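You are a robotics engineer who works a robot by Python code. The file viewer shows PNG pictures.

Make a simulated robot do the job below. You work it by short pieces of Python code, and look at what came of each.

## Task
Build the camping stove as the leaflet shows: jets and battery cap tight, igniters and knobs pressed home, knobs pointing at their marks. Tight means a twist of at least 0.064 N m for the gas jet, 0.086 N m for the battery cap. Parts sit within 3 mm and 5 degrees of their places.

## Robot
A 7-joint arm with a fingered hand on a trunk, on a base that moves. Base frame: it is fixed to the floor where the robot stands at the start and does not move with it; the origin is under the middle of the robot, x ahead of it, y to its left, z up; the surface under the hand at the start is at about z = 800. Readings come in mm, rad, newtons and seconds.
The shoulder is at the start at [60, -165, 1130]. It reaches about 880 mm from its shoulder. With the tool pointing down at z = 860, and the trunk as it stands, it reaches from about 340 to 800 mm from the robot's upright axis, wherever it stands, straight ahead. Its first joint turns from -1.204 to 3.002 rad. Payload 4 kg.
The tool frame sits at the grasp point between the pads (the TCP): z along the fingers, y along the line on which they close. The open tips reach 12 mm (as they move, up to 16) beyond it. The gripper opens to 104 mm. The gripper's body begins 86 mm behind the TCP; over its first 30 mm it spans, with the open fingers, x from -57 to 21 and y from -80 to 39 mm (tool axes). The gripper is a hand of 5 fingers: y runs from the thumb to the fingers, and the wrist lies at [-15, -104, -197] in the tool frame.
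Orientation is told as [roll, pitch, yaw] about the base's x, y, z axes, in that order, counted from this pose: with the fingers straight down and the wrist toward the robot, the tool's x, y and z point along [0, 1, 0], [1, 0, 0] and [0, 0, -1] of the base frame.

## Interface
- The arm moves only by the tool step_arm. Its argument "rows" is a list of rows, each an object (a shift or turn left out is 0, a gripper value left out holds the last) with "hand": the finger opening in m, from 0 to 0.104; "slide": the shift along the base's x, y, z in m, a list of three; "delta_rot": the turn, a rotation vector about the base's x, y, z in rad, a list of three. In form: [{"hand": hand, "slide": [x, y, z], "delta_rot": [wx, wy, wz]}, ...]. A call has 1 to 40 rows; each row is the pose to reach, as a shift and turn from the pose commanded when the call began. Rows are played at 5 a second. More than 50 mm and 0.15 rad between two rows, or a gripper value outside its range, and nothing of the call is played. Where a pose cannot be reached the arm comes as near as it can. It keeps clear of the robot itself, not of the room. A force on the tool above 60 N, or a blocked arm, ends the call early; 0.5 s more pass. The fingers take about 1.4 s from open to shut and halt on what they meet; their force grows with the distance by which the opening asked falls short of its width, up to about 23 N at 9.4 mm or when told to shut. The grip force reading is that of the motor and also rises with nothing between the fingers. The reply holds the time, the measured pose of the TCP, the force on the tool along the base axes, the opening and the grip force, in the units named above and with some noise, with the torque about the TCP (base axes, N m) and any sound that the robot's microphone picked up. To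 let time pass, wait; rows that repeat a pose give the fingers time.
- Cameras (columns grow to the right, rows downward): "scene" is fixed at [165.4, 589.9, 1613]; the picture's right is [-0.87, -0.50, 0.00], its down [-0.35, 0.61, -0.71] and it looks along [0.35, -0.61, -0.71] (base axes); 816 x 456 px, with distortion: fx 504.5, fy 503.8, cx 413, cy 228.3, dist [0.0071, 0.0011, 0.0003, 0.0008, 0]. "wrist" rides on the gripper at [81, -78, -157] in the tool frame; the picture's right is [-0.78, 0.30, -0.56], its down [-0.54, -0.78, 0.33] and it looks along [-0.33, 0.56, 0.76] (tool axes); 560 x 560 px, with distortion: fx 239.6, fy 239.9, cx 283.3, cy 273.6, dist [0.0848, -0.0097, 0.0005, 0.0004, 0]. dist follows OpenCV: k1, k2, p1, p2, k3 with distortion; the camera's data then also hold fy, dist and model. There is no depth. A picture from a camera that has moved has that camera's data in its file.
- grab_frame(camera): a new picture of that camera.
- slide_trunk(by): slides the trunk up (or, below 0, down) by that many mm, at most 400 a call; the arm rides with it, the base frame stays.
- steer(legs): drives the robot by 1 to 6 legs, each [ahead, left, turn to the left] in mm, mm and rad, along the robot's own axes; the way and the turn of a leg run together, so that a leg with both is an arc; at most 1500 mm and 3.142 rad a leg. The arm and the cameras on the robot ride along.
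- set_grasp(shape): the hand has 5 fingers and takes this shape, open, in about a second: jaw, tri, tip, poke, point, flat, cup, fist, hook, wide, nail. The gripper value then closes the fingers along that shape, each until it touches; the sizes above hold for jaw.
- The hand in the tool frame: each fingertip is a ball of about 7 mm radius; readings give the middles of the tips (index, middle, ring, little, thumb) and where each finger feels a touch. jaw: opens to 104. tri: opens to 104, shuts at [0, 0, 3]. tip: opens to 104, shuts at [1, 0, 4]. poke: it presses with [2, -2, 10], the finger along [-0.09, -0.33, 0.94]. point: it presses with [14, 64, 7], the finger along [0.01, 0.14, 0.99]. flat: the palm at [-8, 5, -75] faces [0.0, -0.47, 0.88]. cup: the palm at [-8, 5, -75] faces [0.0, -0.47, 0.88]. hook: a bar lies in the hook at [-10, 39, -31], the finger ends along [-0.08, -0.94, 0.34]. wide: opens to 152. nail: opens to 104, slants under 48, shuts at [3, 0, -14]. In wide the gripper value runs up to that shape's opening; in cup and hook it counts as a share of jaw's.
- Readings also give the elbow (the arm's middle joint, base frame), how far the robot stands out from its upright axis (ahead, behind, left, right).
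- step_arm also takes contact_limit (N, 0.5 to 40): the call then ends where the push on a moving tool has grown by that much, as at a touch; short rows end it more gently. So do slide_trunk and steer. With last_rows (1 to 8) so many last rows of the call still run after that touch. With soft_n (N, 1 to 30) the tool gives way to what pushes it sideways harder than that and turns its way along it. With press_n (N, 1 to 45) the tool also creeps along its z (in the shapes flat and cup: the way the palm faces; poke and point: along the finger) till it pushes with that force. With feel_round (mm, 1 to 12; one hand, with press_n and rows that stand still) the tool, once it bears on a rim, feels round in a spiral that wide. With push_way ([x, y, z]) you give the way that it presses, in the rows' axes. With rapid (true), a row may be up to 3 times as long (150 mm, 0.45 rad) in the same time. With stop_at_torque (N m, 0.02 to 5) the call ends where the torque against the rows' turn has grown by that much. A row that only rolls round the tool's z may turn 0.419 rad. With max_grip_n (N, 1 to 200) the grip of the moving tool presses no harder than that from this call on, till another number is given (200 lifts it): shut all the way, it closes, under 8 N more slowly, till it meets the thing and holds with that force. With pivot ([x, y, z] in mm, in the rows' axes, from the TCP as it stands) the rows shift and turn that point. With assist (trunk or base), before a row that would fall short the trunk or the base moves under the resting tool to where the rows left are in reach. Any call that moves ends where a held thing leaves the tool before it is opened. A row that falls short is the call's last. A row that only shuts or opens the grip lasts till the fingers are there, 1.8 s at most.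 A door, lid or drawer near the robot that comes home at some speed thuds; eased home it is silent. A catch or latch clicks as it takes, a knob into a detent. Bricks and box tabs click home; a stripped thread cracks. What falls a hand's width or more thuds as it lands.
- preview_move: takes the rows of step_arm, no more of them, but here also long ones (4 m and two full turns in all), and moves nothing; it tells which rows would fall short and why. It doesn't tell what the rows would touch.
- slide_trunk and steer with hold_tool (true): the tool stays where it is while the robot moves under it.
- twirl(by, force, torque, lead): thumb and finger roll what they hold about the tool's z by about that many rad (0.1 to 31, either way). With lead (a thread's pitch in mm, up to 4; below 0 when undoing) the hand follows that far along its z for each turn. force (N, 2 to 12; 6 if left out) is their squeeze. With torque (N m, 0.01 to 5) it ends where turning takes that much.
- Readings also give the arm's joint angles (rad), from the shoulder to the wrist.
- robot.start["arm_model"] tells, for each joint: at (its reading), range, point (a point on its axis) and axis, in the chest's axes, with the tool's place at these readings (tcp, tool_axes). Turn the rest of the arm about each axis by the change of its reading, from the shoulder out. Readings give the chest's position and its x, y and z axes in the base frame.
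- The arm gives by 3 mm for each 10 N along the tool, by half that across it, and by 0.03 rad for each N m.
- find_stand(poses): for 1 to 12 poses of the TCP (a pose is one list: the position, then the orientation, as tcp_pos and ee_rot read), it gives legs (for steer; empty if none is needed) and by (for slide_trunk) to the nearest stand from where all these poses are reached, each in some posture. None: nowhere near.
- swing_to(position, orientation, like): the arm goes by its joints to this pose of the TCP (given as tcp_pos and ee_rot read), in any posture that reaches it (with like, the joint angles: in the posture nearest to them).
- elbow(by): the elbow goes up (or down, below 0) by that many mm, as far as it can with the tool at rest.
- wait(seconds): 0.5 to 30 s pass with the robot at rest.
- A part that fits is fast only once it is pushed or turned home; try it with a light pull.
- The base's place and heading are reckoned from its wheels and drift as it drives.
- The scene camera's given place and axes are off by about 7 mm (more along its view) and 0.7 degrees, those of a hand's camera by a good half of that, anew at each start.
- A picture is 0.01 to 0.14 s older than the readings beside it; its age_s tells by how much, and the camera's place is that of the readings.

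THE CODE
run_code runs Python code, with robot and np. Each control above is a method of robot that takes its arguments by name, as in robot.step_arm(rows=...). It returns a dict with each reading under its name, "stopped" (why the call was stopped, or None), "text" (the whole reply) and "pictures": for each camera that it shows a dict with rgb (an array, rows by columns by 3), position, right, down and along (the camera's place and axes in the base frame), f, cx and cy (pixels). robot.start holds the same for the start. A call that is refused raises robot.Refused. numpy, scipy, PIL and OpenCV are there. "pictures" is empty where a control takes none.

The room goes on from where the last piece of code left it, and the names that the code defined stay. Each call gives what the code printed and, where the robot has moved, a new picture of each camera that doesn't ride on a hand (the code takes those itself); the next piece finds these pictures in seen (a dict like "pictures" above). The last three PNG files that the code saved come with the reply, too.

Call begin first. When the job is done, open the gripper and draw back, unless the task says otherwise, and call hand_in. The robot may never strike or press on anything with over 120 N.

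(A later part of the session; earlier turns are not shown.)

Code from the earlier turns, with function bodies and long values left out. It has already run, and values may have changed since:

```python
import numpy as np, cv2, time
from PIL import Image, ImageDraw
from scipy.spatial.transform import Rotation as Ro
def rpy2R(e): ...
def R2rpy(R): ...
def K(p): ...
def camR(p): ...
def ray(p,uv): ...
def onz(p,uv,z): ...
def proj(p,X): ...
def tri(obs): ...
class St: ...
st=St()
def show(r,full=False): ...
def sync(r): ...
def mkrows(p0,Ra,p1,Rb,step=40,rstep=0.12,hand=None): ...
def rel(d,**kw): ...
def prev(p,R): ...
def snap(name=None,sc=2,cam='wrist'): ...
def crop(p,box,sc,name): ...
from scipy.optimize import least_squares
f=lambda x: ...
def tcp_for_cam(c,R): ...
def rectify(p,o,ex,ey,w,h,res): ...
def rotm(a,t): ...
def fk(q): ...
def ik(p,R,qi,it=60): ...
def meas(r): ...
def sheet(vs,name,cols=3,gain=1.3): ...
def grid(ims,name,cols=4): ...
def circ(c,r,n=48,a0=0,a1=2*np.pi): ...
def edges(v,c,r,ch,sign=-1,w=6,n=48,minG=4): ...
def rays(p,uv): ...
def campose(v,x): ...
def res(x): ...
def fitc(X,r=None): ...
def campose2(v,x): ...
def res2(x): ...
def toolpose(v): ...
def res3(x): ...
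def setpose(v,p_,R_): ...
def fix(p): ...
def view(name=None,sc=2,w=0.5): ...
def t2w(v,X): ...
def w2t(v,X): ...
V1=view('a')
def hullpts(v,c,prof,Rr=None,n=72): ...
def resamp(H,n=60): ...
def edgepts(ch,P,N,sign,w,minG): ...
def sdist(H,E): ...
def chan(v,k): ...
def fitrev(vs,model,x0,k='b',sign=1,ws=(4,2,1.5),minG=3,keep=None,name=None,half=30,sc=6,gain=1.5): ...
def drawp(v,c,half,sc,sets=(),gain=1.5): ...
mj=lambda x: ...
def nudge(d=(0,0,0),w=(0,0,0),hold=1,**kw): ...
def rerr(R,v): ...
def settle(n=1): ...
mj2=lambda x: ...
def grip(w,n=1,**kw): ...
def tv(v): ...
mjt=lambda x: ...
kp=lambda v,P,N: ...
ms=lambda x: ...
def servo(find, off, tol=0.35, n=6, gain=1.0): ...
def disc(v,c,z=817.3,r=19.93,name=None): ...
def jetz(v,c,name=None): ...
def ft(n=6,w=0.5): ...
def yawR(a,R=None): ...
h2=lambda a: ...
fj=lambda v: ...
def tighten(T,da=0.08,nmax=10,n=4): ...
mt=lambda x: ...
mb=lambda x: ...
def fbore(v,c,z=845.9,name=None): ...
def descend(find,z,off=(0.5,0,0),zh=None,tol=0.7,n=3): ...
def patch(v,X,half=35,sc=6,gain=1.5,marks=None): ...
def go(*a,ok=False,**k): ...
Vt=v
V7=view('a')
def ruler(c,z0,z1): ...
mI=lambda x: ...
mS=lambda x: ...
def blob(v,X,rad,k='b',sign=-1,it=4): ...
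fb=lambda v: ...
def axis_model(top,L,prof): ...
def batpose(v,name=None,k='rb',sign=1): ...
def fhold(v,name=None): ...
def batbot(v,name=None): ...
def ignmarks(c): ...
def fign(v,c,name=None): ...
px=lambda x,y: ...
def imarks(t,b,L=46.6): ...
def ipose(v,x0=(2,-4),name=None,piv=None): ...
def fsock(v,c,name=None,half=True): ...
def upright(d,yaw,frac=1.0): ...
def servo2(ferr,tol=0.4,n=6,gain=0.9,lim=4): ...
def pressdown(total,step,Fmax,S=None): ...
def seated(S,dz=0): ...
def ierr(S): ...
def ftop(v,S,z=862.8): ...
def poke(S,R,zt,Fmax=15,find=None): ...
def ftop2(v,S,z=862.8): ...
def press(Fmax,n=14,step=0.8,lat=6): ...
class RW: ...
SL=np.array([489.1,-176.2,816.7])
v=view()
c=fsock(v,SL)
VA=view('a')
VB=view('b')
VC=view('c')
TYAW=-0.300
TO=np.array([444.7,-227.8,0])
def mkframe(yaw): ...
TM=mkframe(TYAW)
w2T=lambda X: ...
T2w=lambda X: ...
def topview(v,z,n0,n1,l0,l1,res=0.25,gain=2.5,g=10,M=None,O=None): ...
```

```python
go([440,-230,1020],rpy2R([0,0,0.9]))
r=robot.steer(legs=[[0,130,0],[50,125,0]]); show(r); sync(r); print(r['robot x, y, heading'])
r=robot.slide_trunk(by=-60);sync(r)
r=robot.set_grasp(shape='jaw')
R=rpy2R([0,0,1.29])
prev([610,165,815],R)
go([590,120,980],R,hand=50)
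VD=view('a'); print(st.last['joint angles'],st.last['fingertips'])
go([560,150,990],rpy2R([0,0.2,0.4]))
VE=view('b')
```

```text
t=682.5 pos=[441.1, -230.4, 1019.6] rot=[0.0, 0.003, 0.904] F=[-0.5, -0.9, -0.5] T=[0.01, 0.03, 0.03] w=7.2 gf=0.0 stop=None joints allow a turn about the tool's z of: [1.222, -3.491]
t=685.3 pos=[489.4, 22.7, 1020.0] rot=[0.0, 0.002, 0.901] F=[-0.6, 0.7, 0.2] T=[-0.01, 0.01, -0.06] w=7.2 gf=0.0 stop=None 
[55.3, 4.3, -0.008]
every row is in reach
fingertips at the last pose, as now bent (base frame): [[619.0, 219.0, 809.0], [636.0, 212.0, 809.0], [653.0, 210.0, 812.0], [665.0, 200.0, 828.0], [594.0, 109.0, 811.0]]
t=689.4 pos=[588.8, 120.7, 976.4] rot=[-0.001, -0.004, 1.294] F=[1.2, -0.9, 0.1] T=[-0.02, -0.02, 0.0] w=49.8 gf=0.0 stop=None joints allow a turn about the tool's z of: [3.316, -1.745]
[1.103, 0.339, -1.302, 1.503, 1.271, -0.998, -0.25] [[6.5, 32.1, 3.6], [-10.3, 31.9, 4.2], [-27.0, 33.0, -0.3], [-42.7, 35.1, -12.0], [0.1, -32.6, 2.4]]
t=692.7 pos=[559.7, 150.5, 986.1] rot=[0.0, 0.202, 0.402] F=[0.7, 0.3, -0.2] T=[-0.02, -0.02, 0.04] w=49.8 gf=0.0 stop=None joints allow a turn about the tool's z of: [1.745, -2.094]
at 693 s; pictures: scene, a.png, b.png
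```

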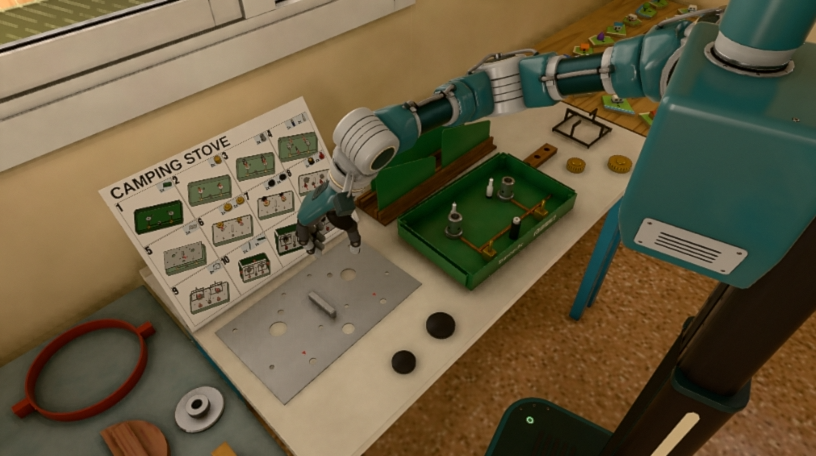

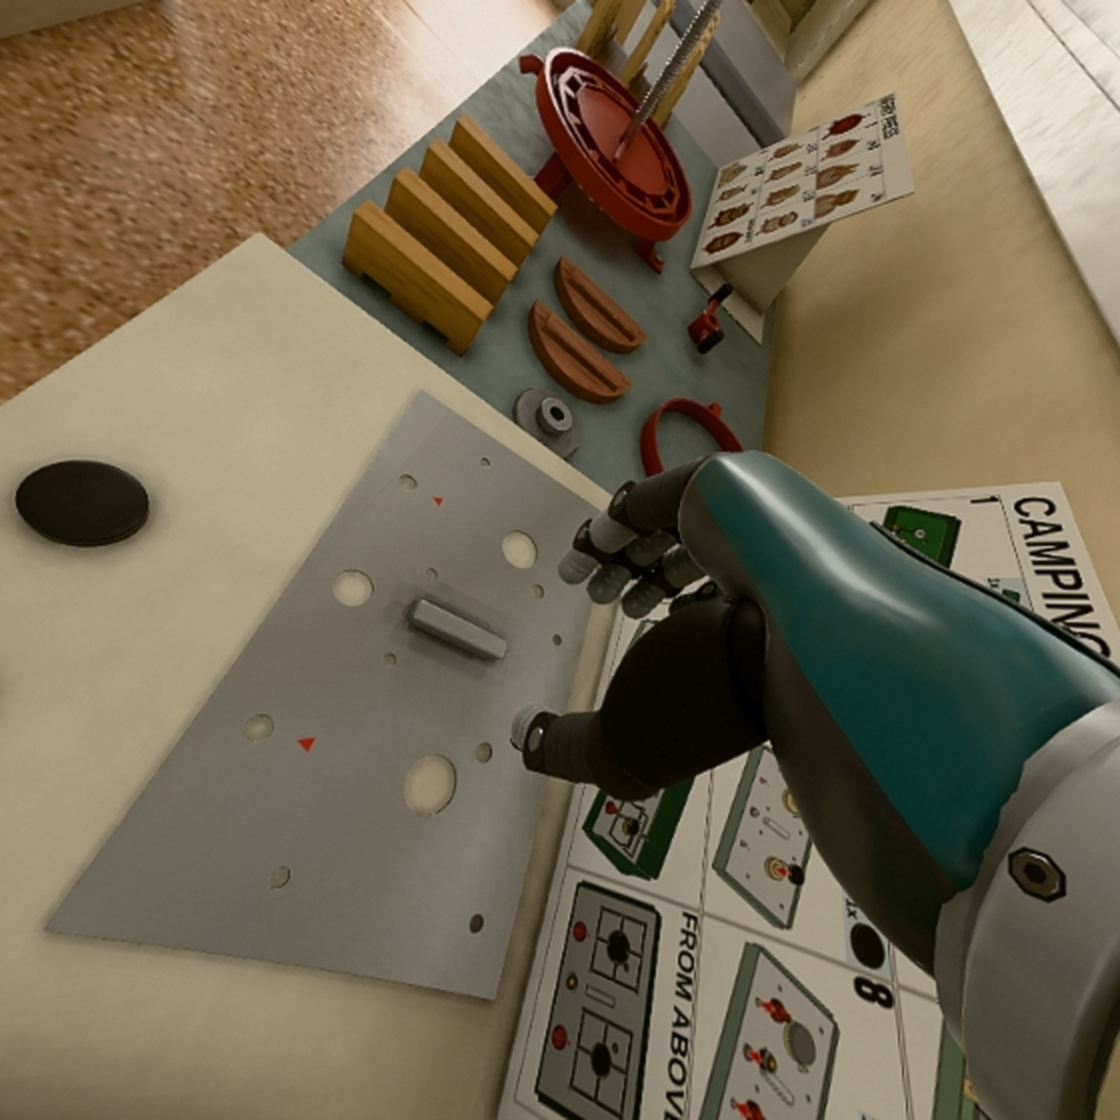

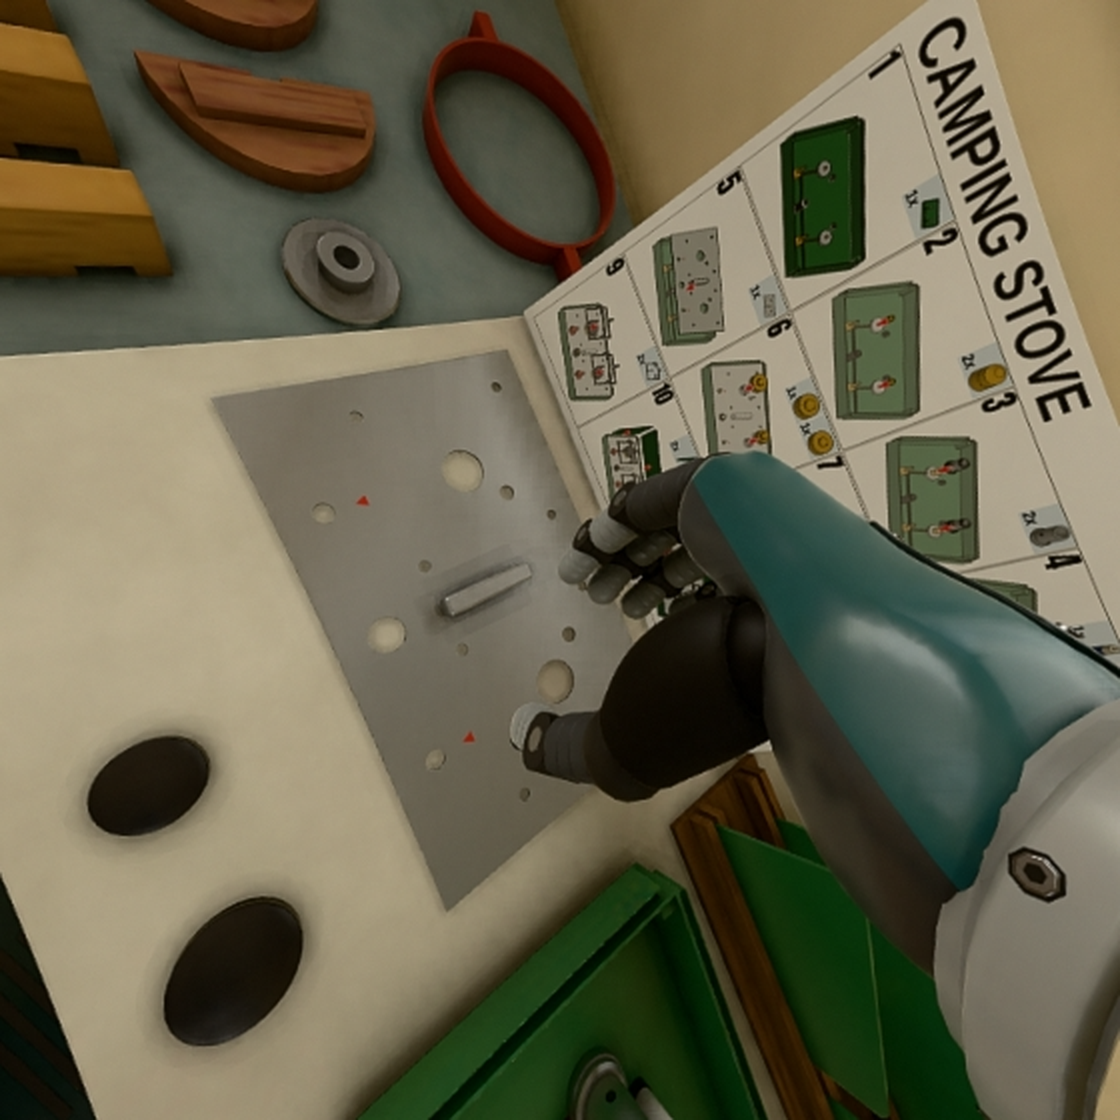

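```python
PP={}
for nm,a,b in [('FL',(421,390),(212,398)),('FR',(45,930),(448,911)),('hL',(519,549),(462,470)),('hR',(430,785),(555,681)),('bat',(353,588),(387,634)),('sL',(407,482),(323,513)),('sR',(258,727),(435,759)),('iL',(538,591),(507,492)),('iR',(484,752),(569,634))]:
    X,e_=tri([(VD,h2(a)),(VE,h2(b))]);PP[nm]=X;print(nm,X,np.array(e_))
d=PP['FL']-PP['FR'];PYAW=-np.arctan2(d[0],d[1]);print(PYAW,np.linalg.norm(d))
PM=mkframe(PYAW);PO=(PP['hL']+PP['hR'])/2*[1,1,0]
Image.fromarray(topview(VD,801.8,-140,100,-200,200,gain=1.4,M=PM,O=PO)).save('a.png')
Image.fromarray(topview(VE,801.8,-140,100,-200,200,gain=1.4,M=PM,O=PO)).save('b.png')
```

```text
FL [543.19 353.37 804.3 ] [0.36 0.51]
FR [465.89  15.22 809.99] [0.28 0.16]
hL [648.56 242.89 805.46] [0.19 0.2 ]
hR [608.73  68.4  806.83] [0.19 0.15]
bat [534.51 176.68 806.47] [0.09 0.08]
sL [549.66 264.25 808.22] [0.01 0.02]
sR [510.39  91.45 808.77] [0.24 0.18]
iL [668.07 210.02 809.13] [0.02 0.02]
iR [640.23  88.93 809.41] [0.24 0.2 ]
-0.2247530651323068 346.9162795472452
at 693 s; pictures: a.png, b.png
```

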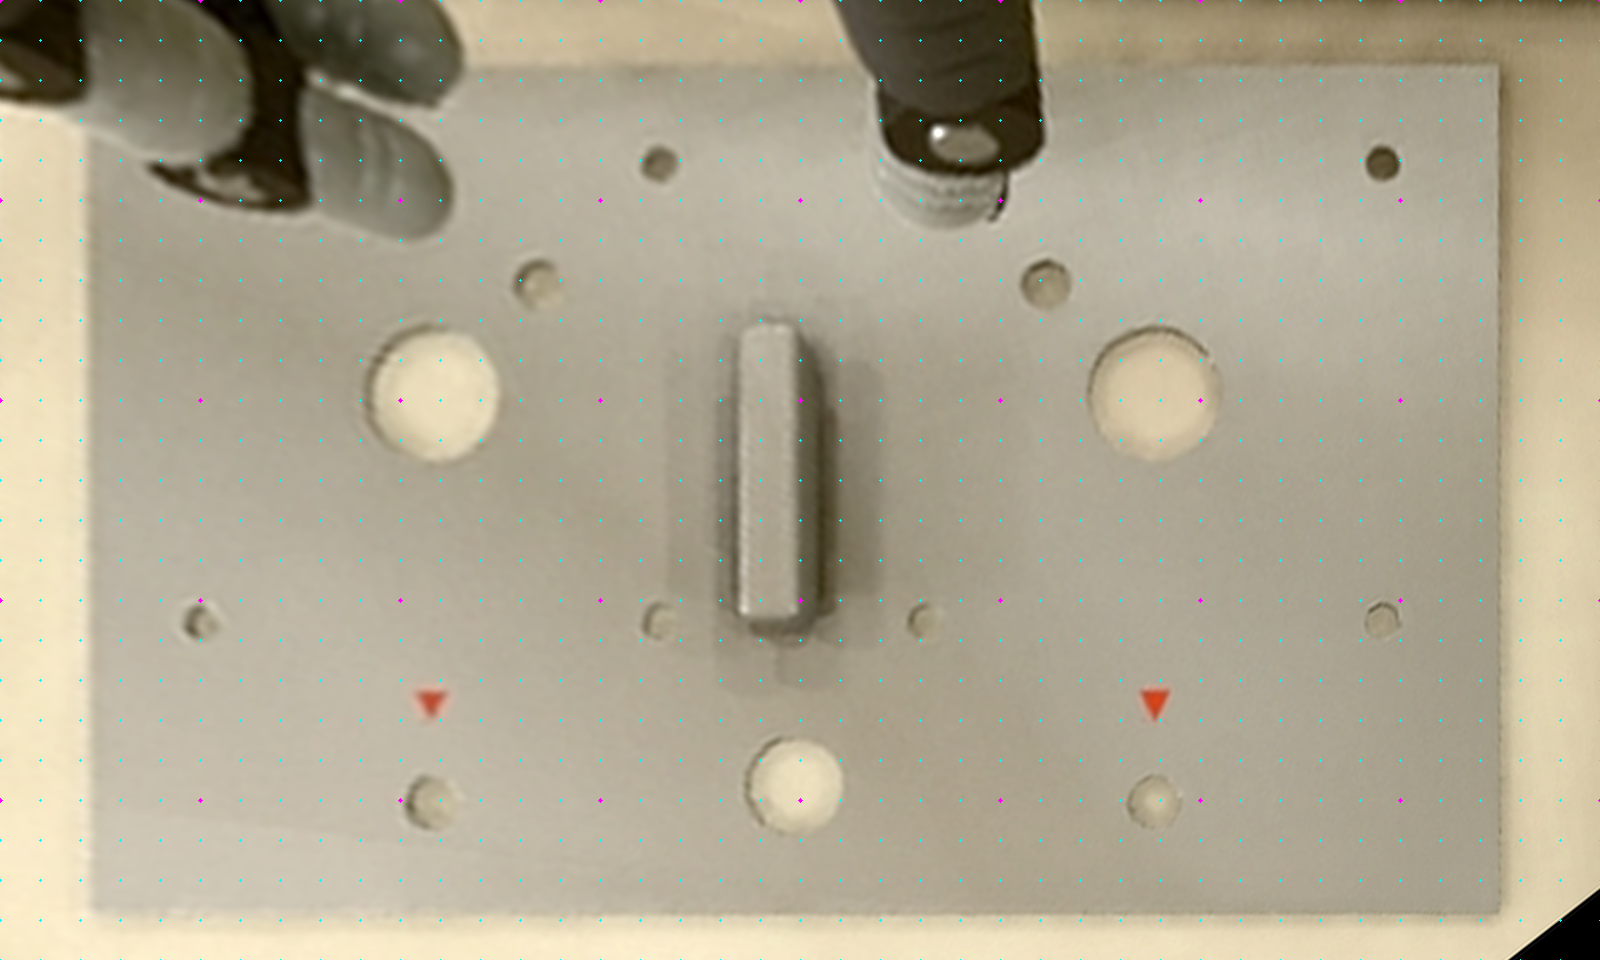

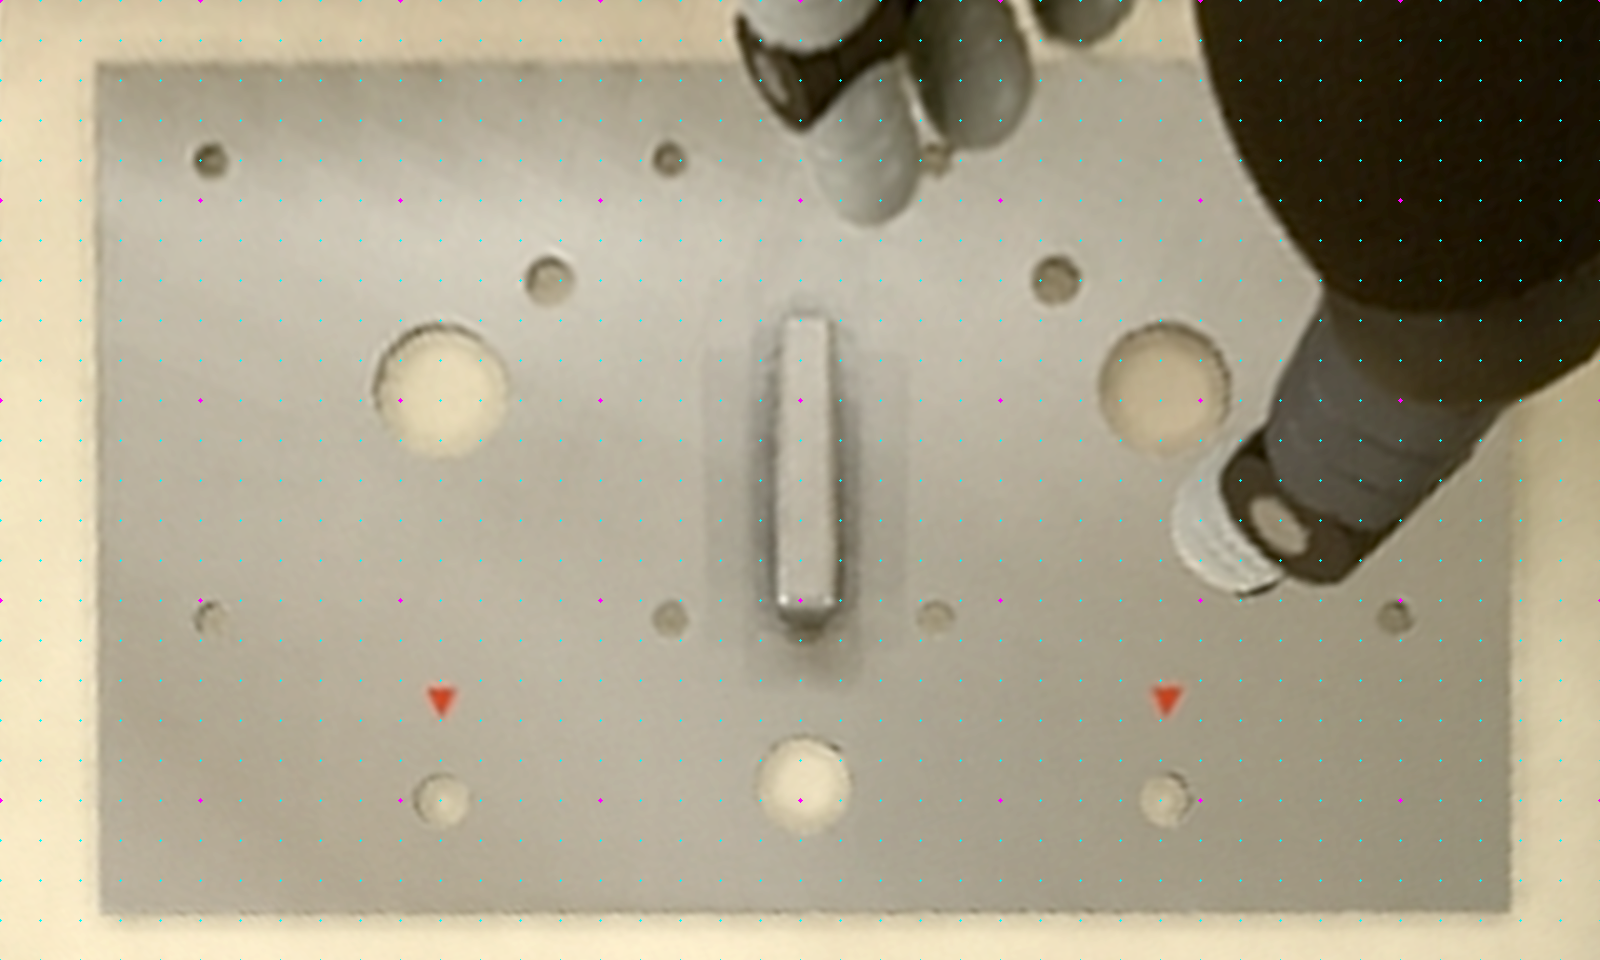

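```python
HOLES={'hL':(0,90,16.7),'hR':(0,-90,16.7),'bat':(-98,0,12),'sL':(-102,90,6.7),'sR':(-102,-90,6.7),'iL':(27.3,63,6.2),'iR':(27.3,-63,6.2)}
def marks_red(v,X,rad=6):
    return blob(v,X,rad,'rg',1)
def platefit(vs,x0,z=None,keys=('hL','hR','bat','sL','sR','iL','iR'),name=None):
    x=np.array(x0,float)
    def ctr(x,k):
        M=mkframe(x[2]/1000); return np.r_[HOLES[k][:2],0]@M+[x[0],x[1],x[3] if z is None else z]
    for w in (3,1.5):
        ob=[]
        for v in vs:
            for k in keys:
                c=ctr(x,k); u=proj(v,c)[0]
                if not(5<u[0]<555 and 5<u[1]<555) or HM[int(u[1]),int(u[0])]: continue
                P,N=resamp(hullpts(v,c,[(HOLES[k][2],0)]),24); E=edgepts(chan(v,'sat'),P,N,-1,w,1)
                if len(E)>8: ob.append((v,k,E))
        f=lambda y: np.concatenate([sdist(hullpts(v,ctr(y,k),[(HOLES[k][2],0)]),E) for v,k,E in ob])
        s=least_squares(f,x,loss='cauchy',f_scale=0.5); x=s.x
    return x,np.median(np.abs(s.fun)),len(ob)
HM=np.zeros((560,560),np.uint8); cv2.fillPoly(HM,[np.array([(245,345),(270,270),(345,215),(560,300),(560,560),(460,560),(380,410),(300,410),(245,380)])],1)
for v in (VD,VE): print(platefit([v],[PO[0],PO[1],PYAW*1000,803]), platefit([v],[PO[0],PO[1],PYAW*1000,803],z=802.5))
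x,_,_=platefit([VD,VE],[PO[0],PO[1],PYAW*1000,803],z=802.5); PX=x
PC=np.array([-24.2,0,0])@mkframe(x[2]/1000)+[x[0],x[1],0]
R=rpy2R([0,0,x[2]/1000+np.pi/2]); print(PC)
go([PC[0],PC[1],920],R,hand=36)
go([PC[0],PC[1],860],step=20); settle()
v=view('a'); print(platefit([v],PX),platefit([v],PX,z=802.5),v['p'],R2rpy(v['Rt'])*1000,v['r']['fingertips'])
```

```text
(array([ 630.13,  156.84, -224.52,  803.37]), np.float64(0.19906610381684686), 6) (array([ 630.37,  156.99, -224.59,  803.  ]), np.float64(0.20168912725114296), 6)
(array([ 630.74,  154.74, -223.48,  803.16]), np.float64(0.21587838437420714), 5) (array([ 630.91,  154.72, -223.34,  803.  ]), np.float64(0.20420960059601612), 5)
[607.02 161.82   0.  ]
t=695.5 pos=[607.6, 161.5, 918.8] rot=[0.001, -0.004, 1.344] F=[0.3, -0.9, -0.1] T=[0.0, 0.01, 0.03] w=36.7 gf=0.1 stop=None joints allow a turn about the tool's z of: [2.443, -0.873]
t=696.6 pos=[608.1, 159.9, 857.9] rot=[-0.003, 0.002, 1.343] F=[-0.4, 0.6, 0.3] T=[-0.01, -0.01, 0.01] w=36.7 gf=0.0 stop=None joints allow a turn about the tool's z of: [2.269, -0.698]
(array([ 631.64,  155.55, -224.61,  802.72]), np.float64(0.2990657715337761), 5) (array([ 631.7 ,  155.57, -224.69,  803.  ]), np.float64(0.2720350923182764), 5) [607.88 162.04 859.45] [   3.43   -6.04 1342.99] [[5.4, 25.5, 4.3], [-11.2, 25.1, 3.8], [-26.7, 25.0, 0.1], [-42.5, 28.6, -11.8], [1.1, -25.7, 3.1]]
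at 698 s; pictures: scene, a.png
```

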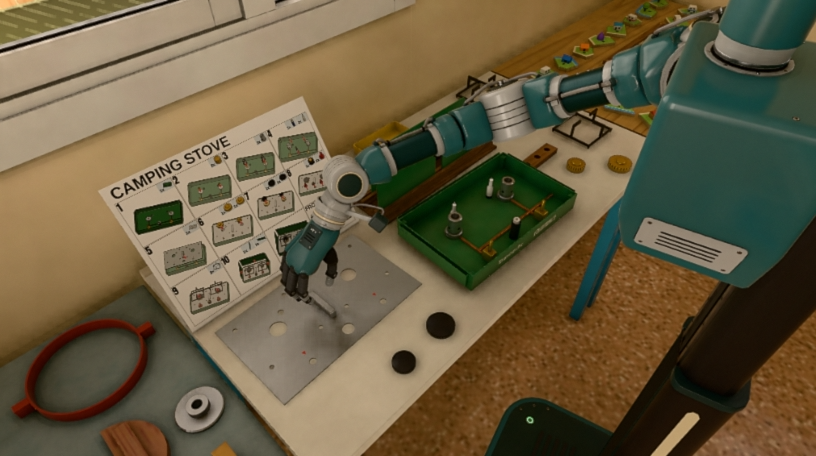

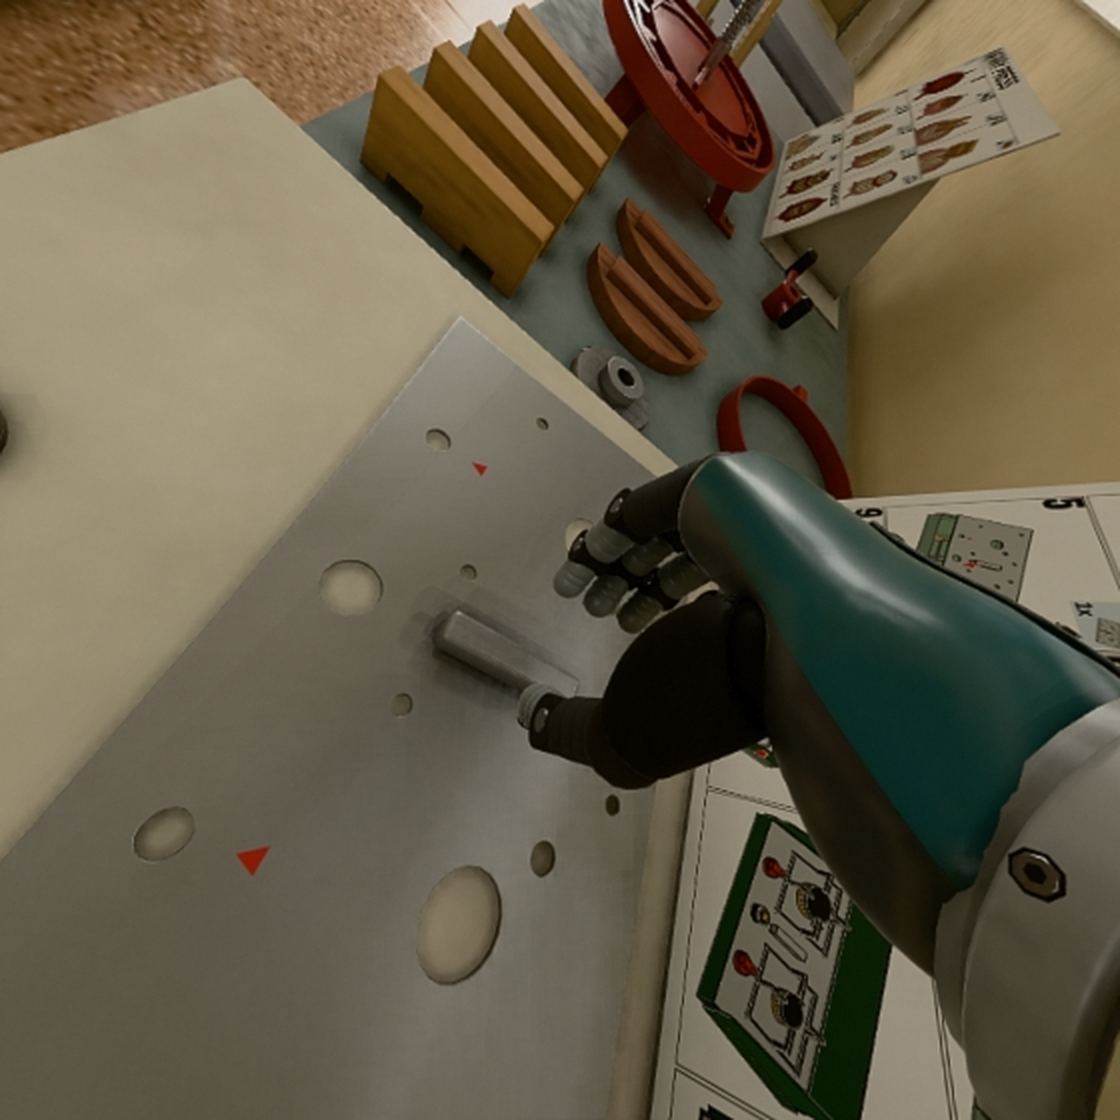

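```python
x,_,_=platefit([v],PX,z=802.5); PX=np.r_[x[:3],802.5]
PC=np.array([-24.2,0,0])@mkframe(x[2]/1000)+[x[0],x[1],0]
P=PC+st.R@[2,0,0]
nudge([0,0,0],rerr(st.R,v))
go([P[0],P[1],822],step=12,contact_limit=3)
r=rel([0,0,-12],step=1.5,contact_limit=2)
rel([0,0,1.0],hold=1)
Vp=view(); print(Vp['p'],w2t(Vp,PC+[0,0,802.5]),R2rpy(Vp['Rt'])*1000)
grip(0,3,max_grip_n=22)
Vg=view()
rel([0,0,15],step=3,hold=2)
Vh=view('a'); print(Vh['r']['ft_force'],Vh['r']['torque'],Vh['r']['fingertips'])
```

```text
t=700.4 pos=[606.9, 160.9, 822.5] rot=[0.001, -0.001, 1.343] F=[-1.1, 0.3, 0.0] T=[-0.01, -0.01, 0.0] w=36.7 gf=0.0 stop=None joints allow a turn about the tool's z of: [2.094, -0.524]
t=702.2 pos=[605.8, 162.6, 814.6] rot=[0.001, 0.0, 1.343] F=[-0.7, -0.1, 1.3] T=[-0.05, 0.04, -0.01] w=36.3 gf=0.0 stop=stopped in row 6: the force on the tool changed by as much as was asked; the commanded pose now lies on the row's line, as far along as the tool got touch: [-, -, -, -, [4.6, -29.1, 11.4]] | joints allow a turn about the tool's z of: [2.094, -0.524] | stopped in row 6: the force on the tool changed by as much as was asked; the commanded pose now lies on the row's line, as far along as the tool got
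t=702.7 pos=[605.5, 162.3, 814.9] rot=[0.001, -0.001, 1.343] F=[-0.5, 0.0, -0.1] T=[0.04, 0.0, -0.03] w=36.3 gf=0.0 stop=None joints allow a turn about the tool's z of: [2.094, -0.524]
[605.45 162.74 815.82] [-3.01 -1.15 13.32] [   0.63   -1.22 1343.35]
t=705.1 pos=[605.9, 159.9, 816.0] rot=[-0.002, -0.001, 1.349] F=[-0.8, -0.9, 1.2] T=[0.0, -0.01, 0.1] w=8.4 gf=21.5 stop=None mean force: [-0.06, 0.0, 0.37] | touch: [[5.4, 8.2, 4.6], [-10.7, 6.5, 4.8], [-27.7, 7.2, 0.3], -, [-0.1, -7.0, 3.0]] | joints allow a turn about the tool's z of: [2.094, -0.524]
t=707.1 pos=[604.7, 163.7, 829.2] rot=[0.0, 0.0, 1.343] F=[0.1, 0.9, -5.2] T=[-0.02, 0.01, 0.0] w=8.1 gf=22.4 stop=None mean force: [-0.22, -0.2, -5.12] | touch: [[6.7, 9.1, 4.4], [-9.7, 7.4, 3.1], [-25.8, 4.9, 0.9], -, [1.3, -5.9, 2.4]] | joints allow a turn about the tool's z of: [2.094, -0.524]
[-0.7, 0.5, -3.6] [0.02, 0.01, -0.01] [[8.5, 11.9, 3.9], [-10.9, 12.0, 4.4], [-27.6, 11.0, -0.1], [-42.9, 10.1, -12.2], [1.4, -10.5, 2.2]]
at 708 s; pictures: scene, a.png
```

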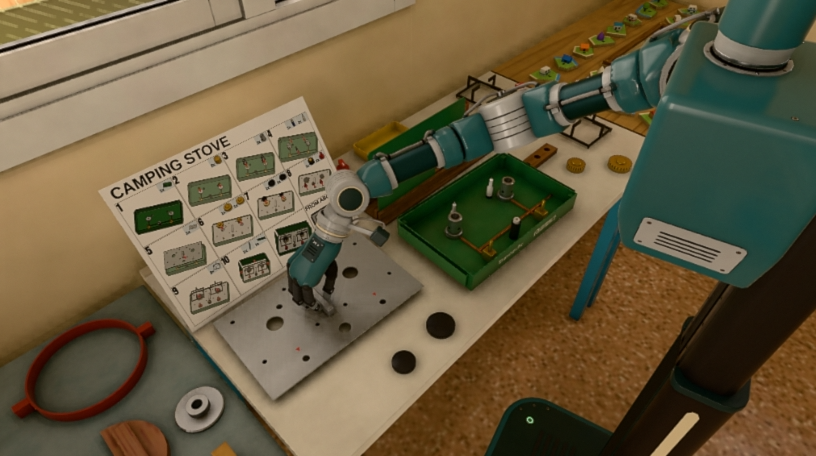

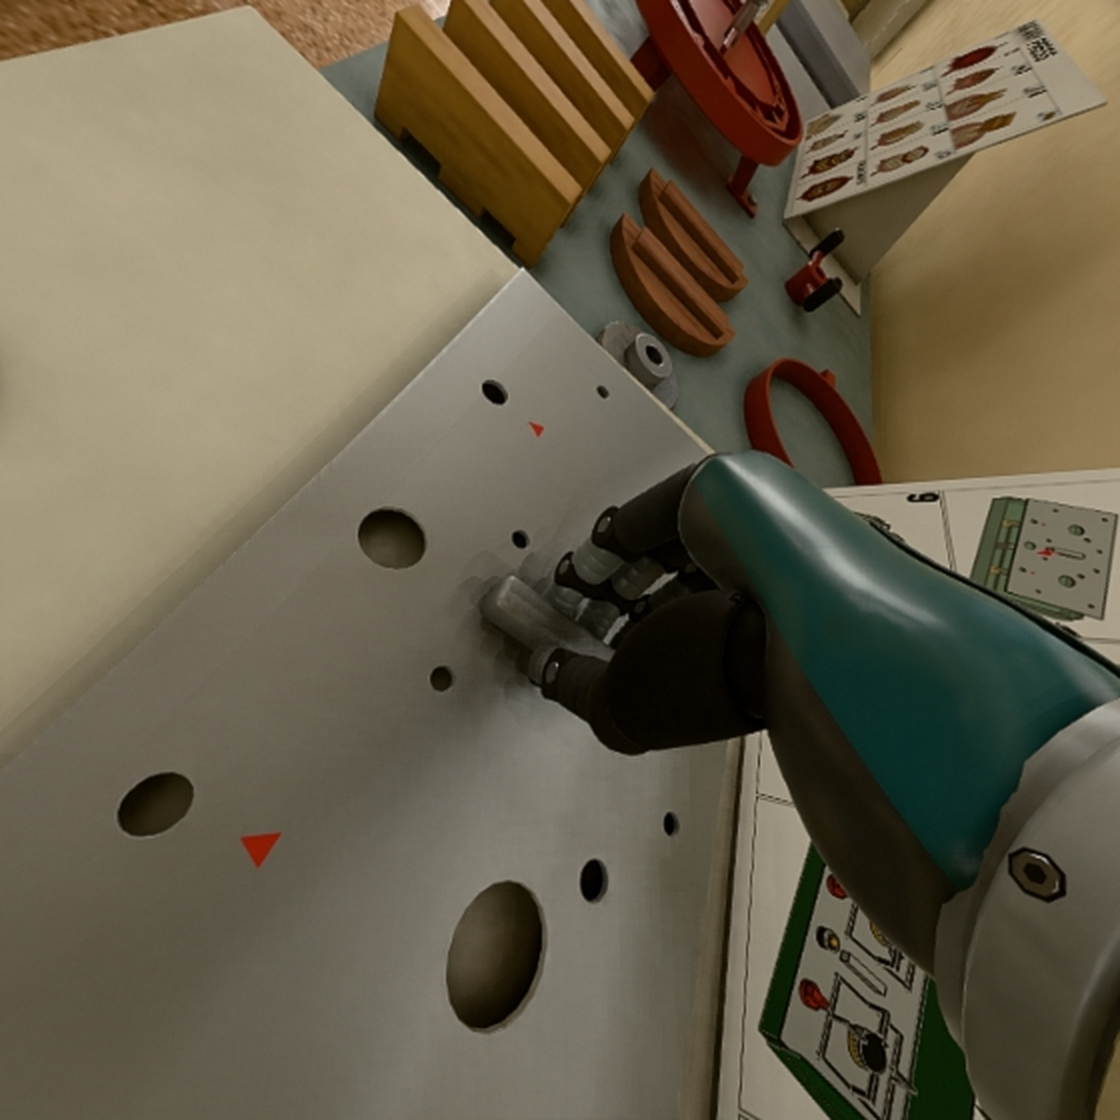

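```python
HOLES.update({'g1':(-57,33.3,4.5),'g2':(-57,-33.3,4.5),'g3':(-57,147.5,4.5),'g4':(-57,-147.5,4.5),'g5':(57.5,-33.3,4.5),'g6':(57.5,33.3,4.5),'g7':(57.5,147.5,4.5),'g8':(57.5,-147.5,4.5)})
# calibrate features on table views
acc={}
for u in (VD,VE,v,Vp):
    x,_,_=platefit([u],PX,z=802.6); M=mkframe(x[2]/1000); O=np.r_[x[:2],802.6]
    for k,l in (('mL',90),('mR',-90)):
        X=np.array([-76,l,0])@M+O; acc.setdefault(k,[]).append((onz(u,marks_red(u,X,14),802.6)-O)@M.T)
    for k,(a,b,r_) in HOLES.items():
        c=np.array([a,b,0])@M+O; px_=proj(u,c)[0]
        if not(15<px_[0]<545 and 15<px_[1]<545) or HM[int(px_[1]),int(px_[0])]: continue
        P_,N_=resamp(hullpts(u,c,[(r_,0)]),30); E=edgepts(chan(u,'sat'),P_,N_,-1,2,0.7)
        if len(E)>15:
            X=np.array([onz(u,e,802.6) for e in E]); y,m=fitc((X-O)@M.T); acc.setdefault(k,[]).append(y)
for k,a in acc.items(): print(k,np.median(a,0),np.std(a,0),len(a))
```

```text
mL [-76.86  90.36   0.  ] [0.17 0.37 0.  ] 4
mR [-76.69 -90.42   0.  ] [0.24 0.12 0.  ] 4
hL [-0.14 89.49 17.38] [0.19 0.19 0.5 ] 2
hR [  0.03 -90.18  16.53] [0.03 0.04 0.18] 3
bat [-98.18   0.01  12.29] [0.19 0.18 0.28] 4
sL [-102.26   90.46    6.45] [0.08 0.14 0.21] 4
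sR [-102.03  -90.07    6.62] [0.19 0.13 0.25] 4
iR [ 27.25 -63.16   5.9 ] [0.06 0.03 0.1 ] 3
g1 [-56.96  33.32   4.12] [0.16 0.18 0.14] 4
g2 [-56.83 -32.99   4.28] [0.1  0.15 0.12] 4
g3 [-57.01 147.73   4.09] [0.07 0.17 0.09] 4
g4 [ -56.83 -147.32    4.32] [0.33 0.27 0.12] 2
g8 [  57.33 -147.22    3.88] [0. 0. 0.] 1
iL [27.07 63.03  6.04] [0. 0. 0.] 1
g6 [57.4  33.15  4.  ] [0. 0. 0.] 1
g7 [ 57.16 147.4    3.89] [0. 0. 0.] 1
at 708 s; pictures: none, as the robot has not moved
```

```python
FE={'mL':(-76.8,90.3),'mR':(-76.8,-90.3),'hR':(0,-90.2),'bat':(-98.1,0),'sL':(-102.1,90.3),'sR':(-102.1,-90.3),'iR':(27.2,-63.1),'g1':(-57,33.1),'g2':(-57,-33.1),'g3':(-57,147.5),'g5':(57.3,-33.1)}
FR_={'hR':16.5,'bat':12.2,'sL':6.55,'sR':6.55,'iR':6,'g1':4.15,'g2':4.15,'g3':4.15,'g5':4.15}
def pnp(u,obs,x0):
    def f(x):
        Rr=Ro.from_rotvec(x[3:]).as_matrix()
        return np.concatenate([proj(u,Rr@np.r_[FE[k],0]+x[:3])[0]-p for k,p in obs.items()])
    s=least_squares(f,x0,loss='soft_l1',x_scale=[1,1,1,.005,.005,.005]); return s.x,s.fun
def plate_in_hand(v,x,name=None,ws=(3,1.5),keys=None):
    u=tv(v); ch=chan(v,'l'); sat=chan(v,'rgb' if False else 'rg')
    for w in ws:
        Rr=Ro.from_rotvec(x[3:]).as_matrix(); ob=[]
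        for k in (keys or FR_):
            c=Rr@np.r_[FE[k],0]+x[:3]
            P_,N_=resamp(hullpts(u,c,[(FR_[k],0)],Rr),28); E=edgepts(ch,P_,N_,0,w,2)
            if len(E)>8: ob.append((k,E))
        mk={k:marks_red(u,Rr@np.r_[FE[k],0]+x[:3],14 if k=='mR' else 7) for k in('mL','mR')}
        def f(y):
            Rr=Ro.from_rotvec(y[3:]).as_matrix()
            return np.concatenate([sdist(hullpts(u,Rr@np.r_[FE[k],0]+y[:3],[(FR_[k],0)],Rr),E) for k,E in ob]+[3*(proj(u,Rr@np.r_[FE[k],0]+y[:3])[0]-p) for k,p in mk.items()])
        s=least_squares(f,x,loss='cauchy',f_scale=0.5,x_scale=[1,1,1,.005,.005,.005]); x=s.x
    return x,np.median(np.abs(s.fun))
def plate_world(v,x):
    Rw=v['Rt']@Ro.from_rotvec(x[3:]).as_matrix(); return t2w(v,x[:3])[0],Rw
M=mkframe(PX[2]/1000); R0p=Vp['Rt'].T@M.T
x0=np.r_[w2t(Vp,np.r_[PX[:2],802.6]),Ro.from_matrix(R0p).as_rotvec()]
obs={k:h2(p) for k,p in dict(mL=(537,430),mR=(260,847),hR=(495,955),bat=(392,537),sL=(495,392),sR=(155,803),iR=(594,880),g1=(519,539),g2=(441,678),g3=(603,392),g5=(671,824)).items()}
XP,f_=pnp(tv(Vh),obs,x0); print(XP[:3],np.abs(f_).max())
XP,m=plate_in_hand(Vh,XP); o,Rw=plate_world(Vh,XP); print(XP[:3],m,o,Ro.from_matrix(Rw).as_euler('xyz')*1000, 'rel',Ro.from_matrix(R0p.T@Ro.from_rotvec(XP[3:]).as_matrix()).as_rotvec()*1000)
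```

```text
[-25.65  -1.79  13.64] 1.6461766339087944
[-25.71  -1.5   13.7 ] 0.1956376721140458 [629.49 156.34 815.99] [  -3.85    8.24 -303.51] rel [ -3.23   8.32 -78.95]
at 708 s; pictures: none, as the robot has not moved
```

```python
def tcp_for_plate(o,Rw,x):
    Rt=Rw@Ro.from_rotvec(x[3:]).as_matrix().T; return np.array(o)-Rt@x[:3],Rt
rel([-8,0,80],step=12)
v=view(); XP,m=plate_in_hand(v,XP); o,Rw=plate_world(v,XP); print(XP[:3],m,w2T(o),Ro.from_matrix(Rw).as_euler('xyz')*1000)
P,R=tcp_for_plate(T2w([45,330,897]),TM.T,XP); go(P,R,step=20)
P,R=tcp_for_plate(T2w([45,0,897]),TM.T,XP); prev(P,R); go(P,R,step=20)
v=view('a'); XP,m=plate_in_hand(v,XP); o,Rw=plate_world(v,XP); print(XP[:3],m,w2T(o),Ro.from_matrix(Rw).as_euler('xyz')*1000, v['r']['joint angles'])
```

```text
t=709.6 pos=[598.0, 161.9, 909.9] rot=[0.0, 0.0, 1.343] F=[-0.8, 0.3, -4.7] T=[-0.01, -0.01, -0.02] w=7.7 gf=21.4 stop=None touch: [[8.9, 7.2, 4.1], [-9.7, 6.2, 4.1], [-26.4, 4.7, 0.0], -, [1.3, -7.1, 2.8]] | joints allow a turn about the tool's z of: [2.443, -1.047]
[-26.05  -1.46  13.87] 0.24691811323725688 [ 57.03 418.41 896.94] [  31.41    6.1  -294.01]
t=711.6 pos=[560.4, 81.6, 910.4] rot=[-0.003, 0.032, 1.338] F=[0.3, -0.4, -4.3] T=[-0.02, -0.02, -0.03] w=7.7 gf=22.3 stop=None touch: [[7.9, 8.7, 3.7], [-9.9, 5.9, 3.7], [-26.7, 5.6, -1.2], -, [0.9, -7.1, 2.9]] | joints allow a turn about the tool's z of: [2.094, -2.443]
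every row is in reach
fingertips at the last pose, as now bent (base frame): [[457.0, -220.0, 908.0], [474.0, -225.0, 908.0], [492.0, -230.0, 912.0], [506.0, -234.0, 924.0], [458.0, -245.0, 909.0]]
t=716.1 pos=[462.8, -235.6, 910.9] rot=[-0.007, 0.036, 1.339] F=[-0.9, -1.1, -4.5] T=[0.01, 0.03, 0.0] w=7.2 gf=22.2 stop=None touch: [[4.6, 8.1, 4.3], [-9.9, 6.4, 3.0], [-26.3, 4.8, -0.1], -, [-1.2, -7.2, 3.1]] | joints allow a turn about the tool's z of: [0.524, -2.793]
[-27.77  -2.57  13.91] 0.1637412395012916 [ 46.56  -2.93 897.52] [ -19.82  -14.09 -334.93] [0.759, 1.285, -1.222, 1.873, 1.761, -0.82, -1.028]
at 717 s; pictures: scene, a.png
```

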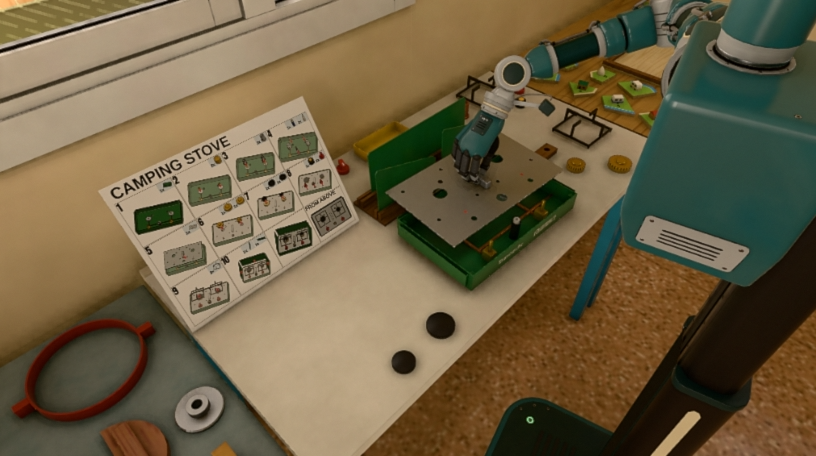

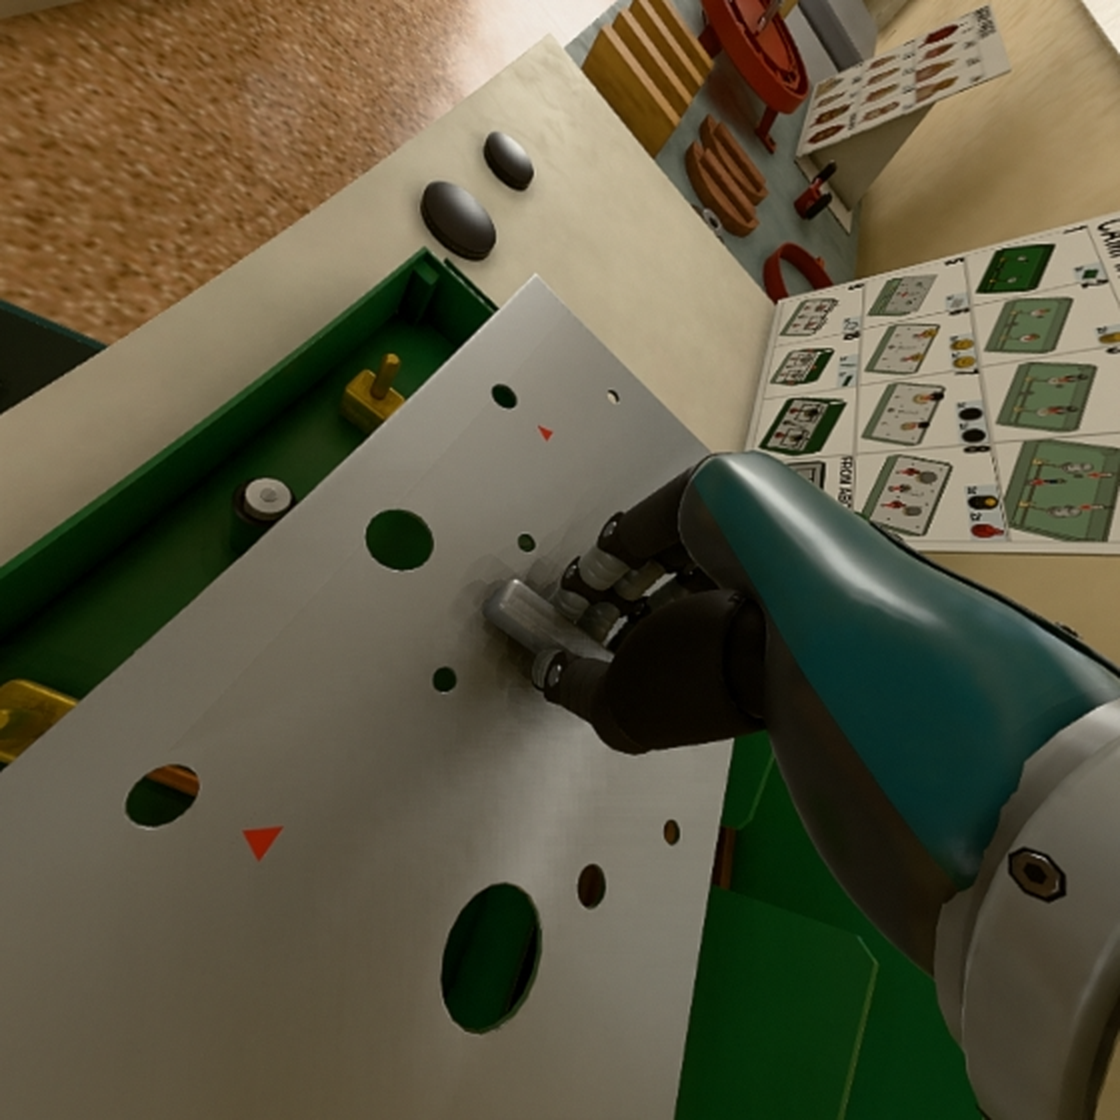

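```python
def pstate(name=None):
    global XP
    v=view(name); XP,m=plate_in_hand(v,XP,ws=(6,3,1.5)); o,Rw=plate_world(v,XP)
    e=Ro.from_matrix(TM@Rw).as_euler('xyz')*1000
    print('hand',XP[:3],Ro.from_matrix(R0p.T@Ro.from_rotvec(XP[3:]).as_matrix()).as_rotvec()*1000,round(m,2),'| tray',w2T(o),e,v['r']['width'],v['r']['gripper_force']); return v,o,Rw
pstate()
grip(0,1,max_grip_n=200)
pstate()
for d in ([0,0,3],[0,0,-3],[3,0,0],[-3,0,0]):
    rel(d,q=True); pstate()
```

```text
hand [-27.78  -2.59  13.88] [  16.7    -5.42 -105.88] 0.18 | tray [ 46.5   -3.   897.42] [-19.86 -13.81 -36.58] 7.3 21.5
t=717.6 pos=[462.9, -235.1, 910.8] rot=[-0.005, 0.036, 1.338] F=[-0.2, 0.3, -4.6] T=[-0.02, 0.06, 0.03] w=7.3 gf=23.1 stop=None mean force: [-0.08, 0.1, -4.85] | touch: [[3.7, 7.8, 3.5], [-10.8, 5.9, 2.9], [-26.0, 5.0, -0.3], -, [-1.3, -6.3, 2.8]] | joints allow a turn about the tool's z of: [0.524, -2.793]
hand [-28.11  -3.81  13.99] [  19.3    -8.56 -153.91] 0.18 | tray [ 46.92  -4.24 897.31] [-16.45 -18.05 -84.57] 7.2 23.3
hand [-27.16  -3.17  15.01] [   3.8    25.24 -126.51] 0.23 | tray [ 46.15  -3.25 899.76] [-34.04  13.24 -57.46] 7.1 22.8
hand [-27.16  -3.08  14.92] [   7.92   23.79 -123.85] 0.19 | tray [ 45.5   -1.36 896.8 ] [-29.45  13.17 -54.35] 7.0 23.2
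hand [-27.46  -3.21  14.91] [  10.69   23.94 -127.03] 0.21 | tray [ 48.55  -0.65 897.6 ] [-28.03  11.87 -56.18] 7.1 23.0
hand [-27.49  -3.19  14.91] [  12.43   23.54 -126.52] 0.2 | tray [ 46.06  -0.58 897.51] [-25.45  12.75 -57.17] 7.1 23.5
at 722 s; pictures: scene
```

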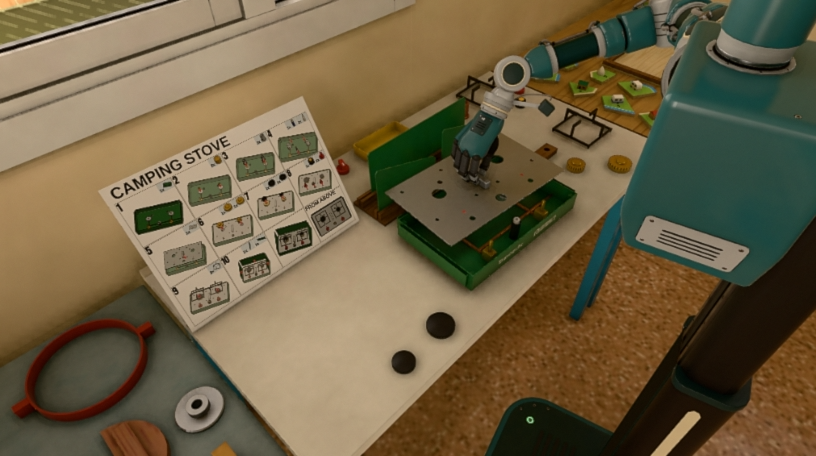

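```python
def plate_to(oT,step=8,rstep=0.02,**kw):
    v=st.pvw
    P,R=tcp_for_plate(T2w(oT),TM.T,XP)
    dP=P-v['p']; dR=R@v['Rt'].T
    return go(st.p+dP,dR@st.R,step=step,rstep=rstep,q=True,**kw)
_ps=pstate
def pstate(name=None):
    v,o,Rw=_ps(name); st.pvw=v; return v,o,Rw
pstate(); plate_to([40,-35,895]); v,o,Rw=pstate()
Image.fromarray(topview(v,864.3,-150,-70,-130,200,res=0.2,gain=2)).save('a.png')
Image.fromarray(topview(v,853.5,-150,-70,-130,200,res=0.2,gain=2)).save('b.png')
```

```text
hand [-27.65  -3.53  15.1 ] [   4.98   24.66 -136.11] 0.19 | tray [ 46.31  -0.78 897.34] [-32.91  13.08 -66.83] 6.7 23.2
hand [-27.77  -3.39  15.06] [   9.54   25.86 -130.53] 0.2 | tray [ 38.39 -36.15 893.88] [4.82 1.87 4.98] 6.7 22.8
at 725 s; pictures: scene, a.png, b.png
```

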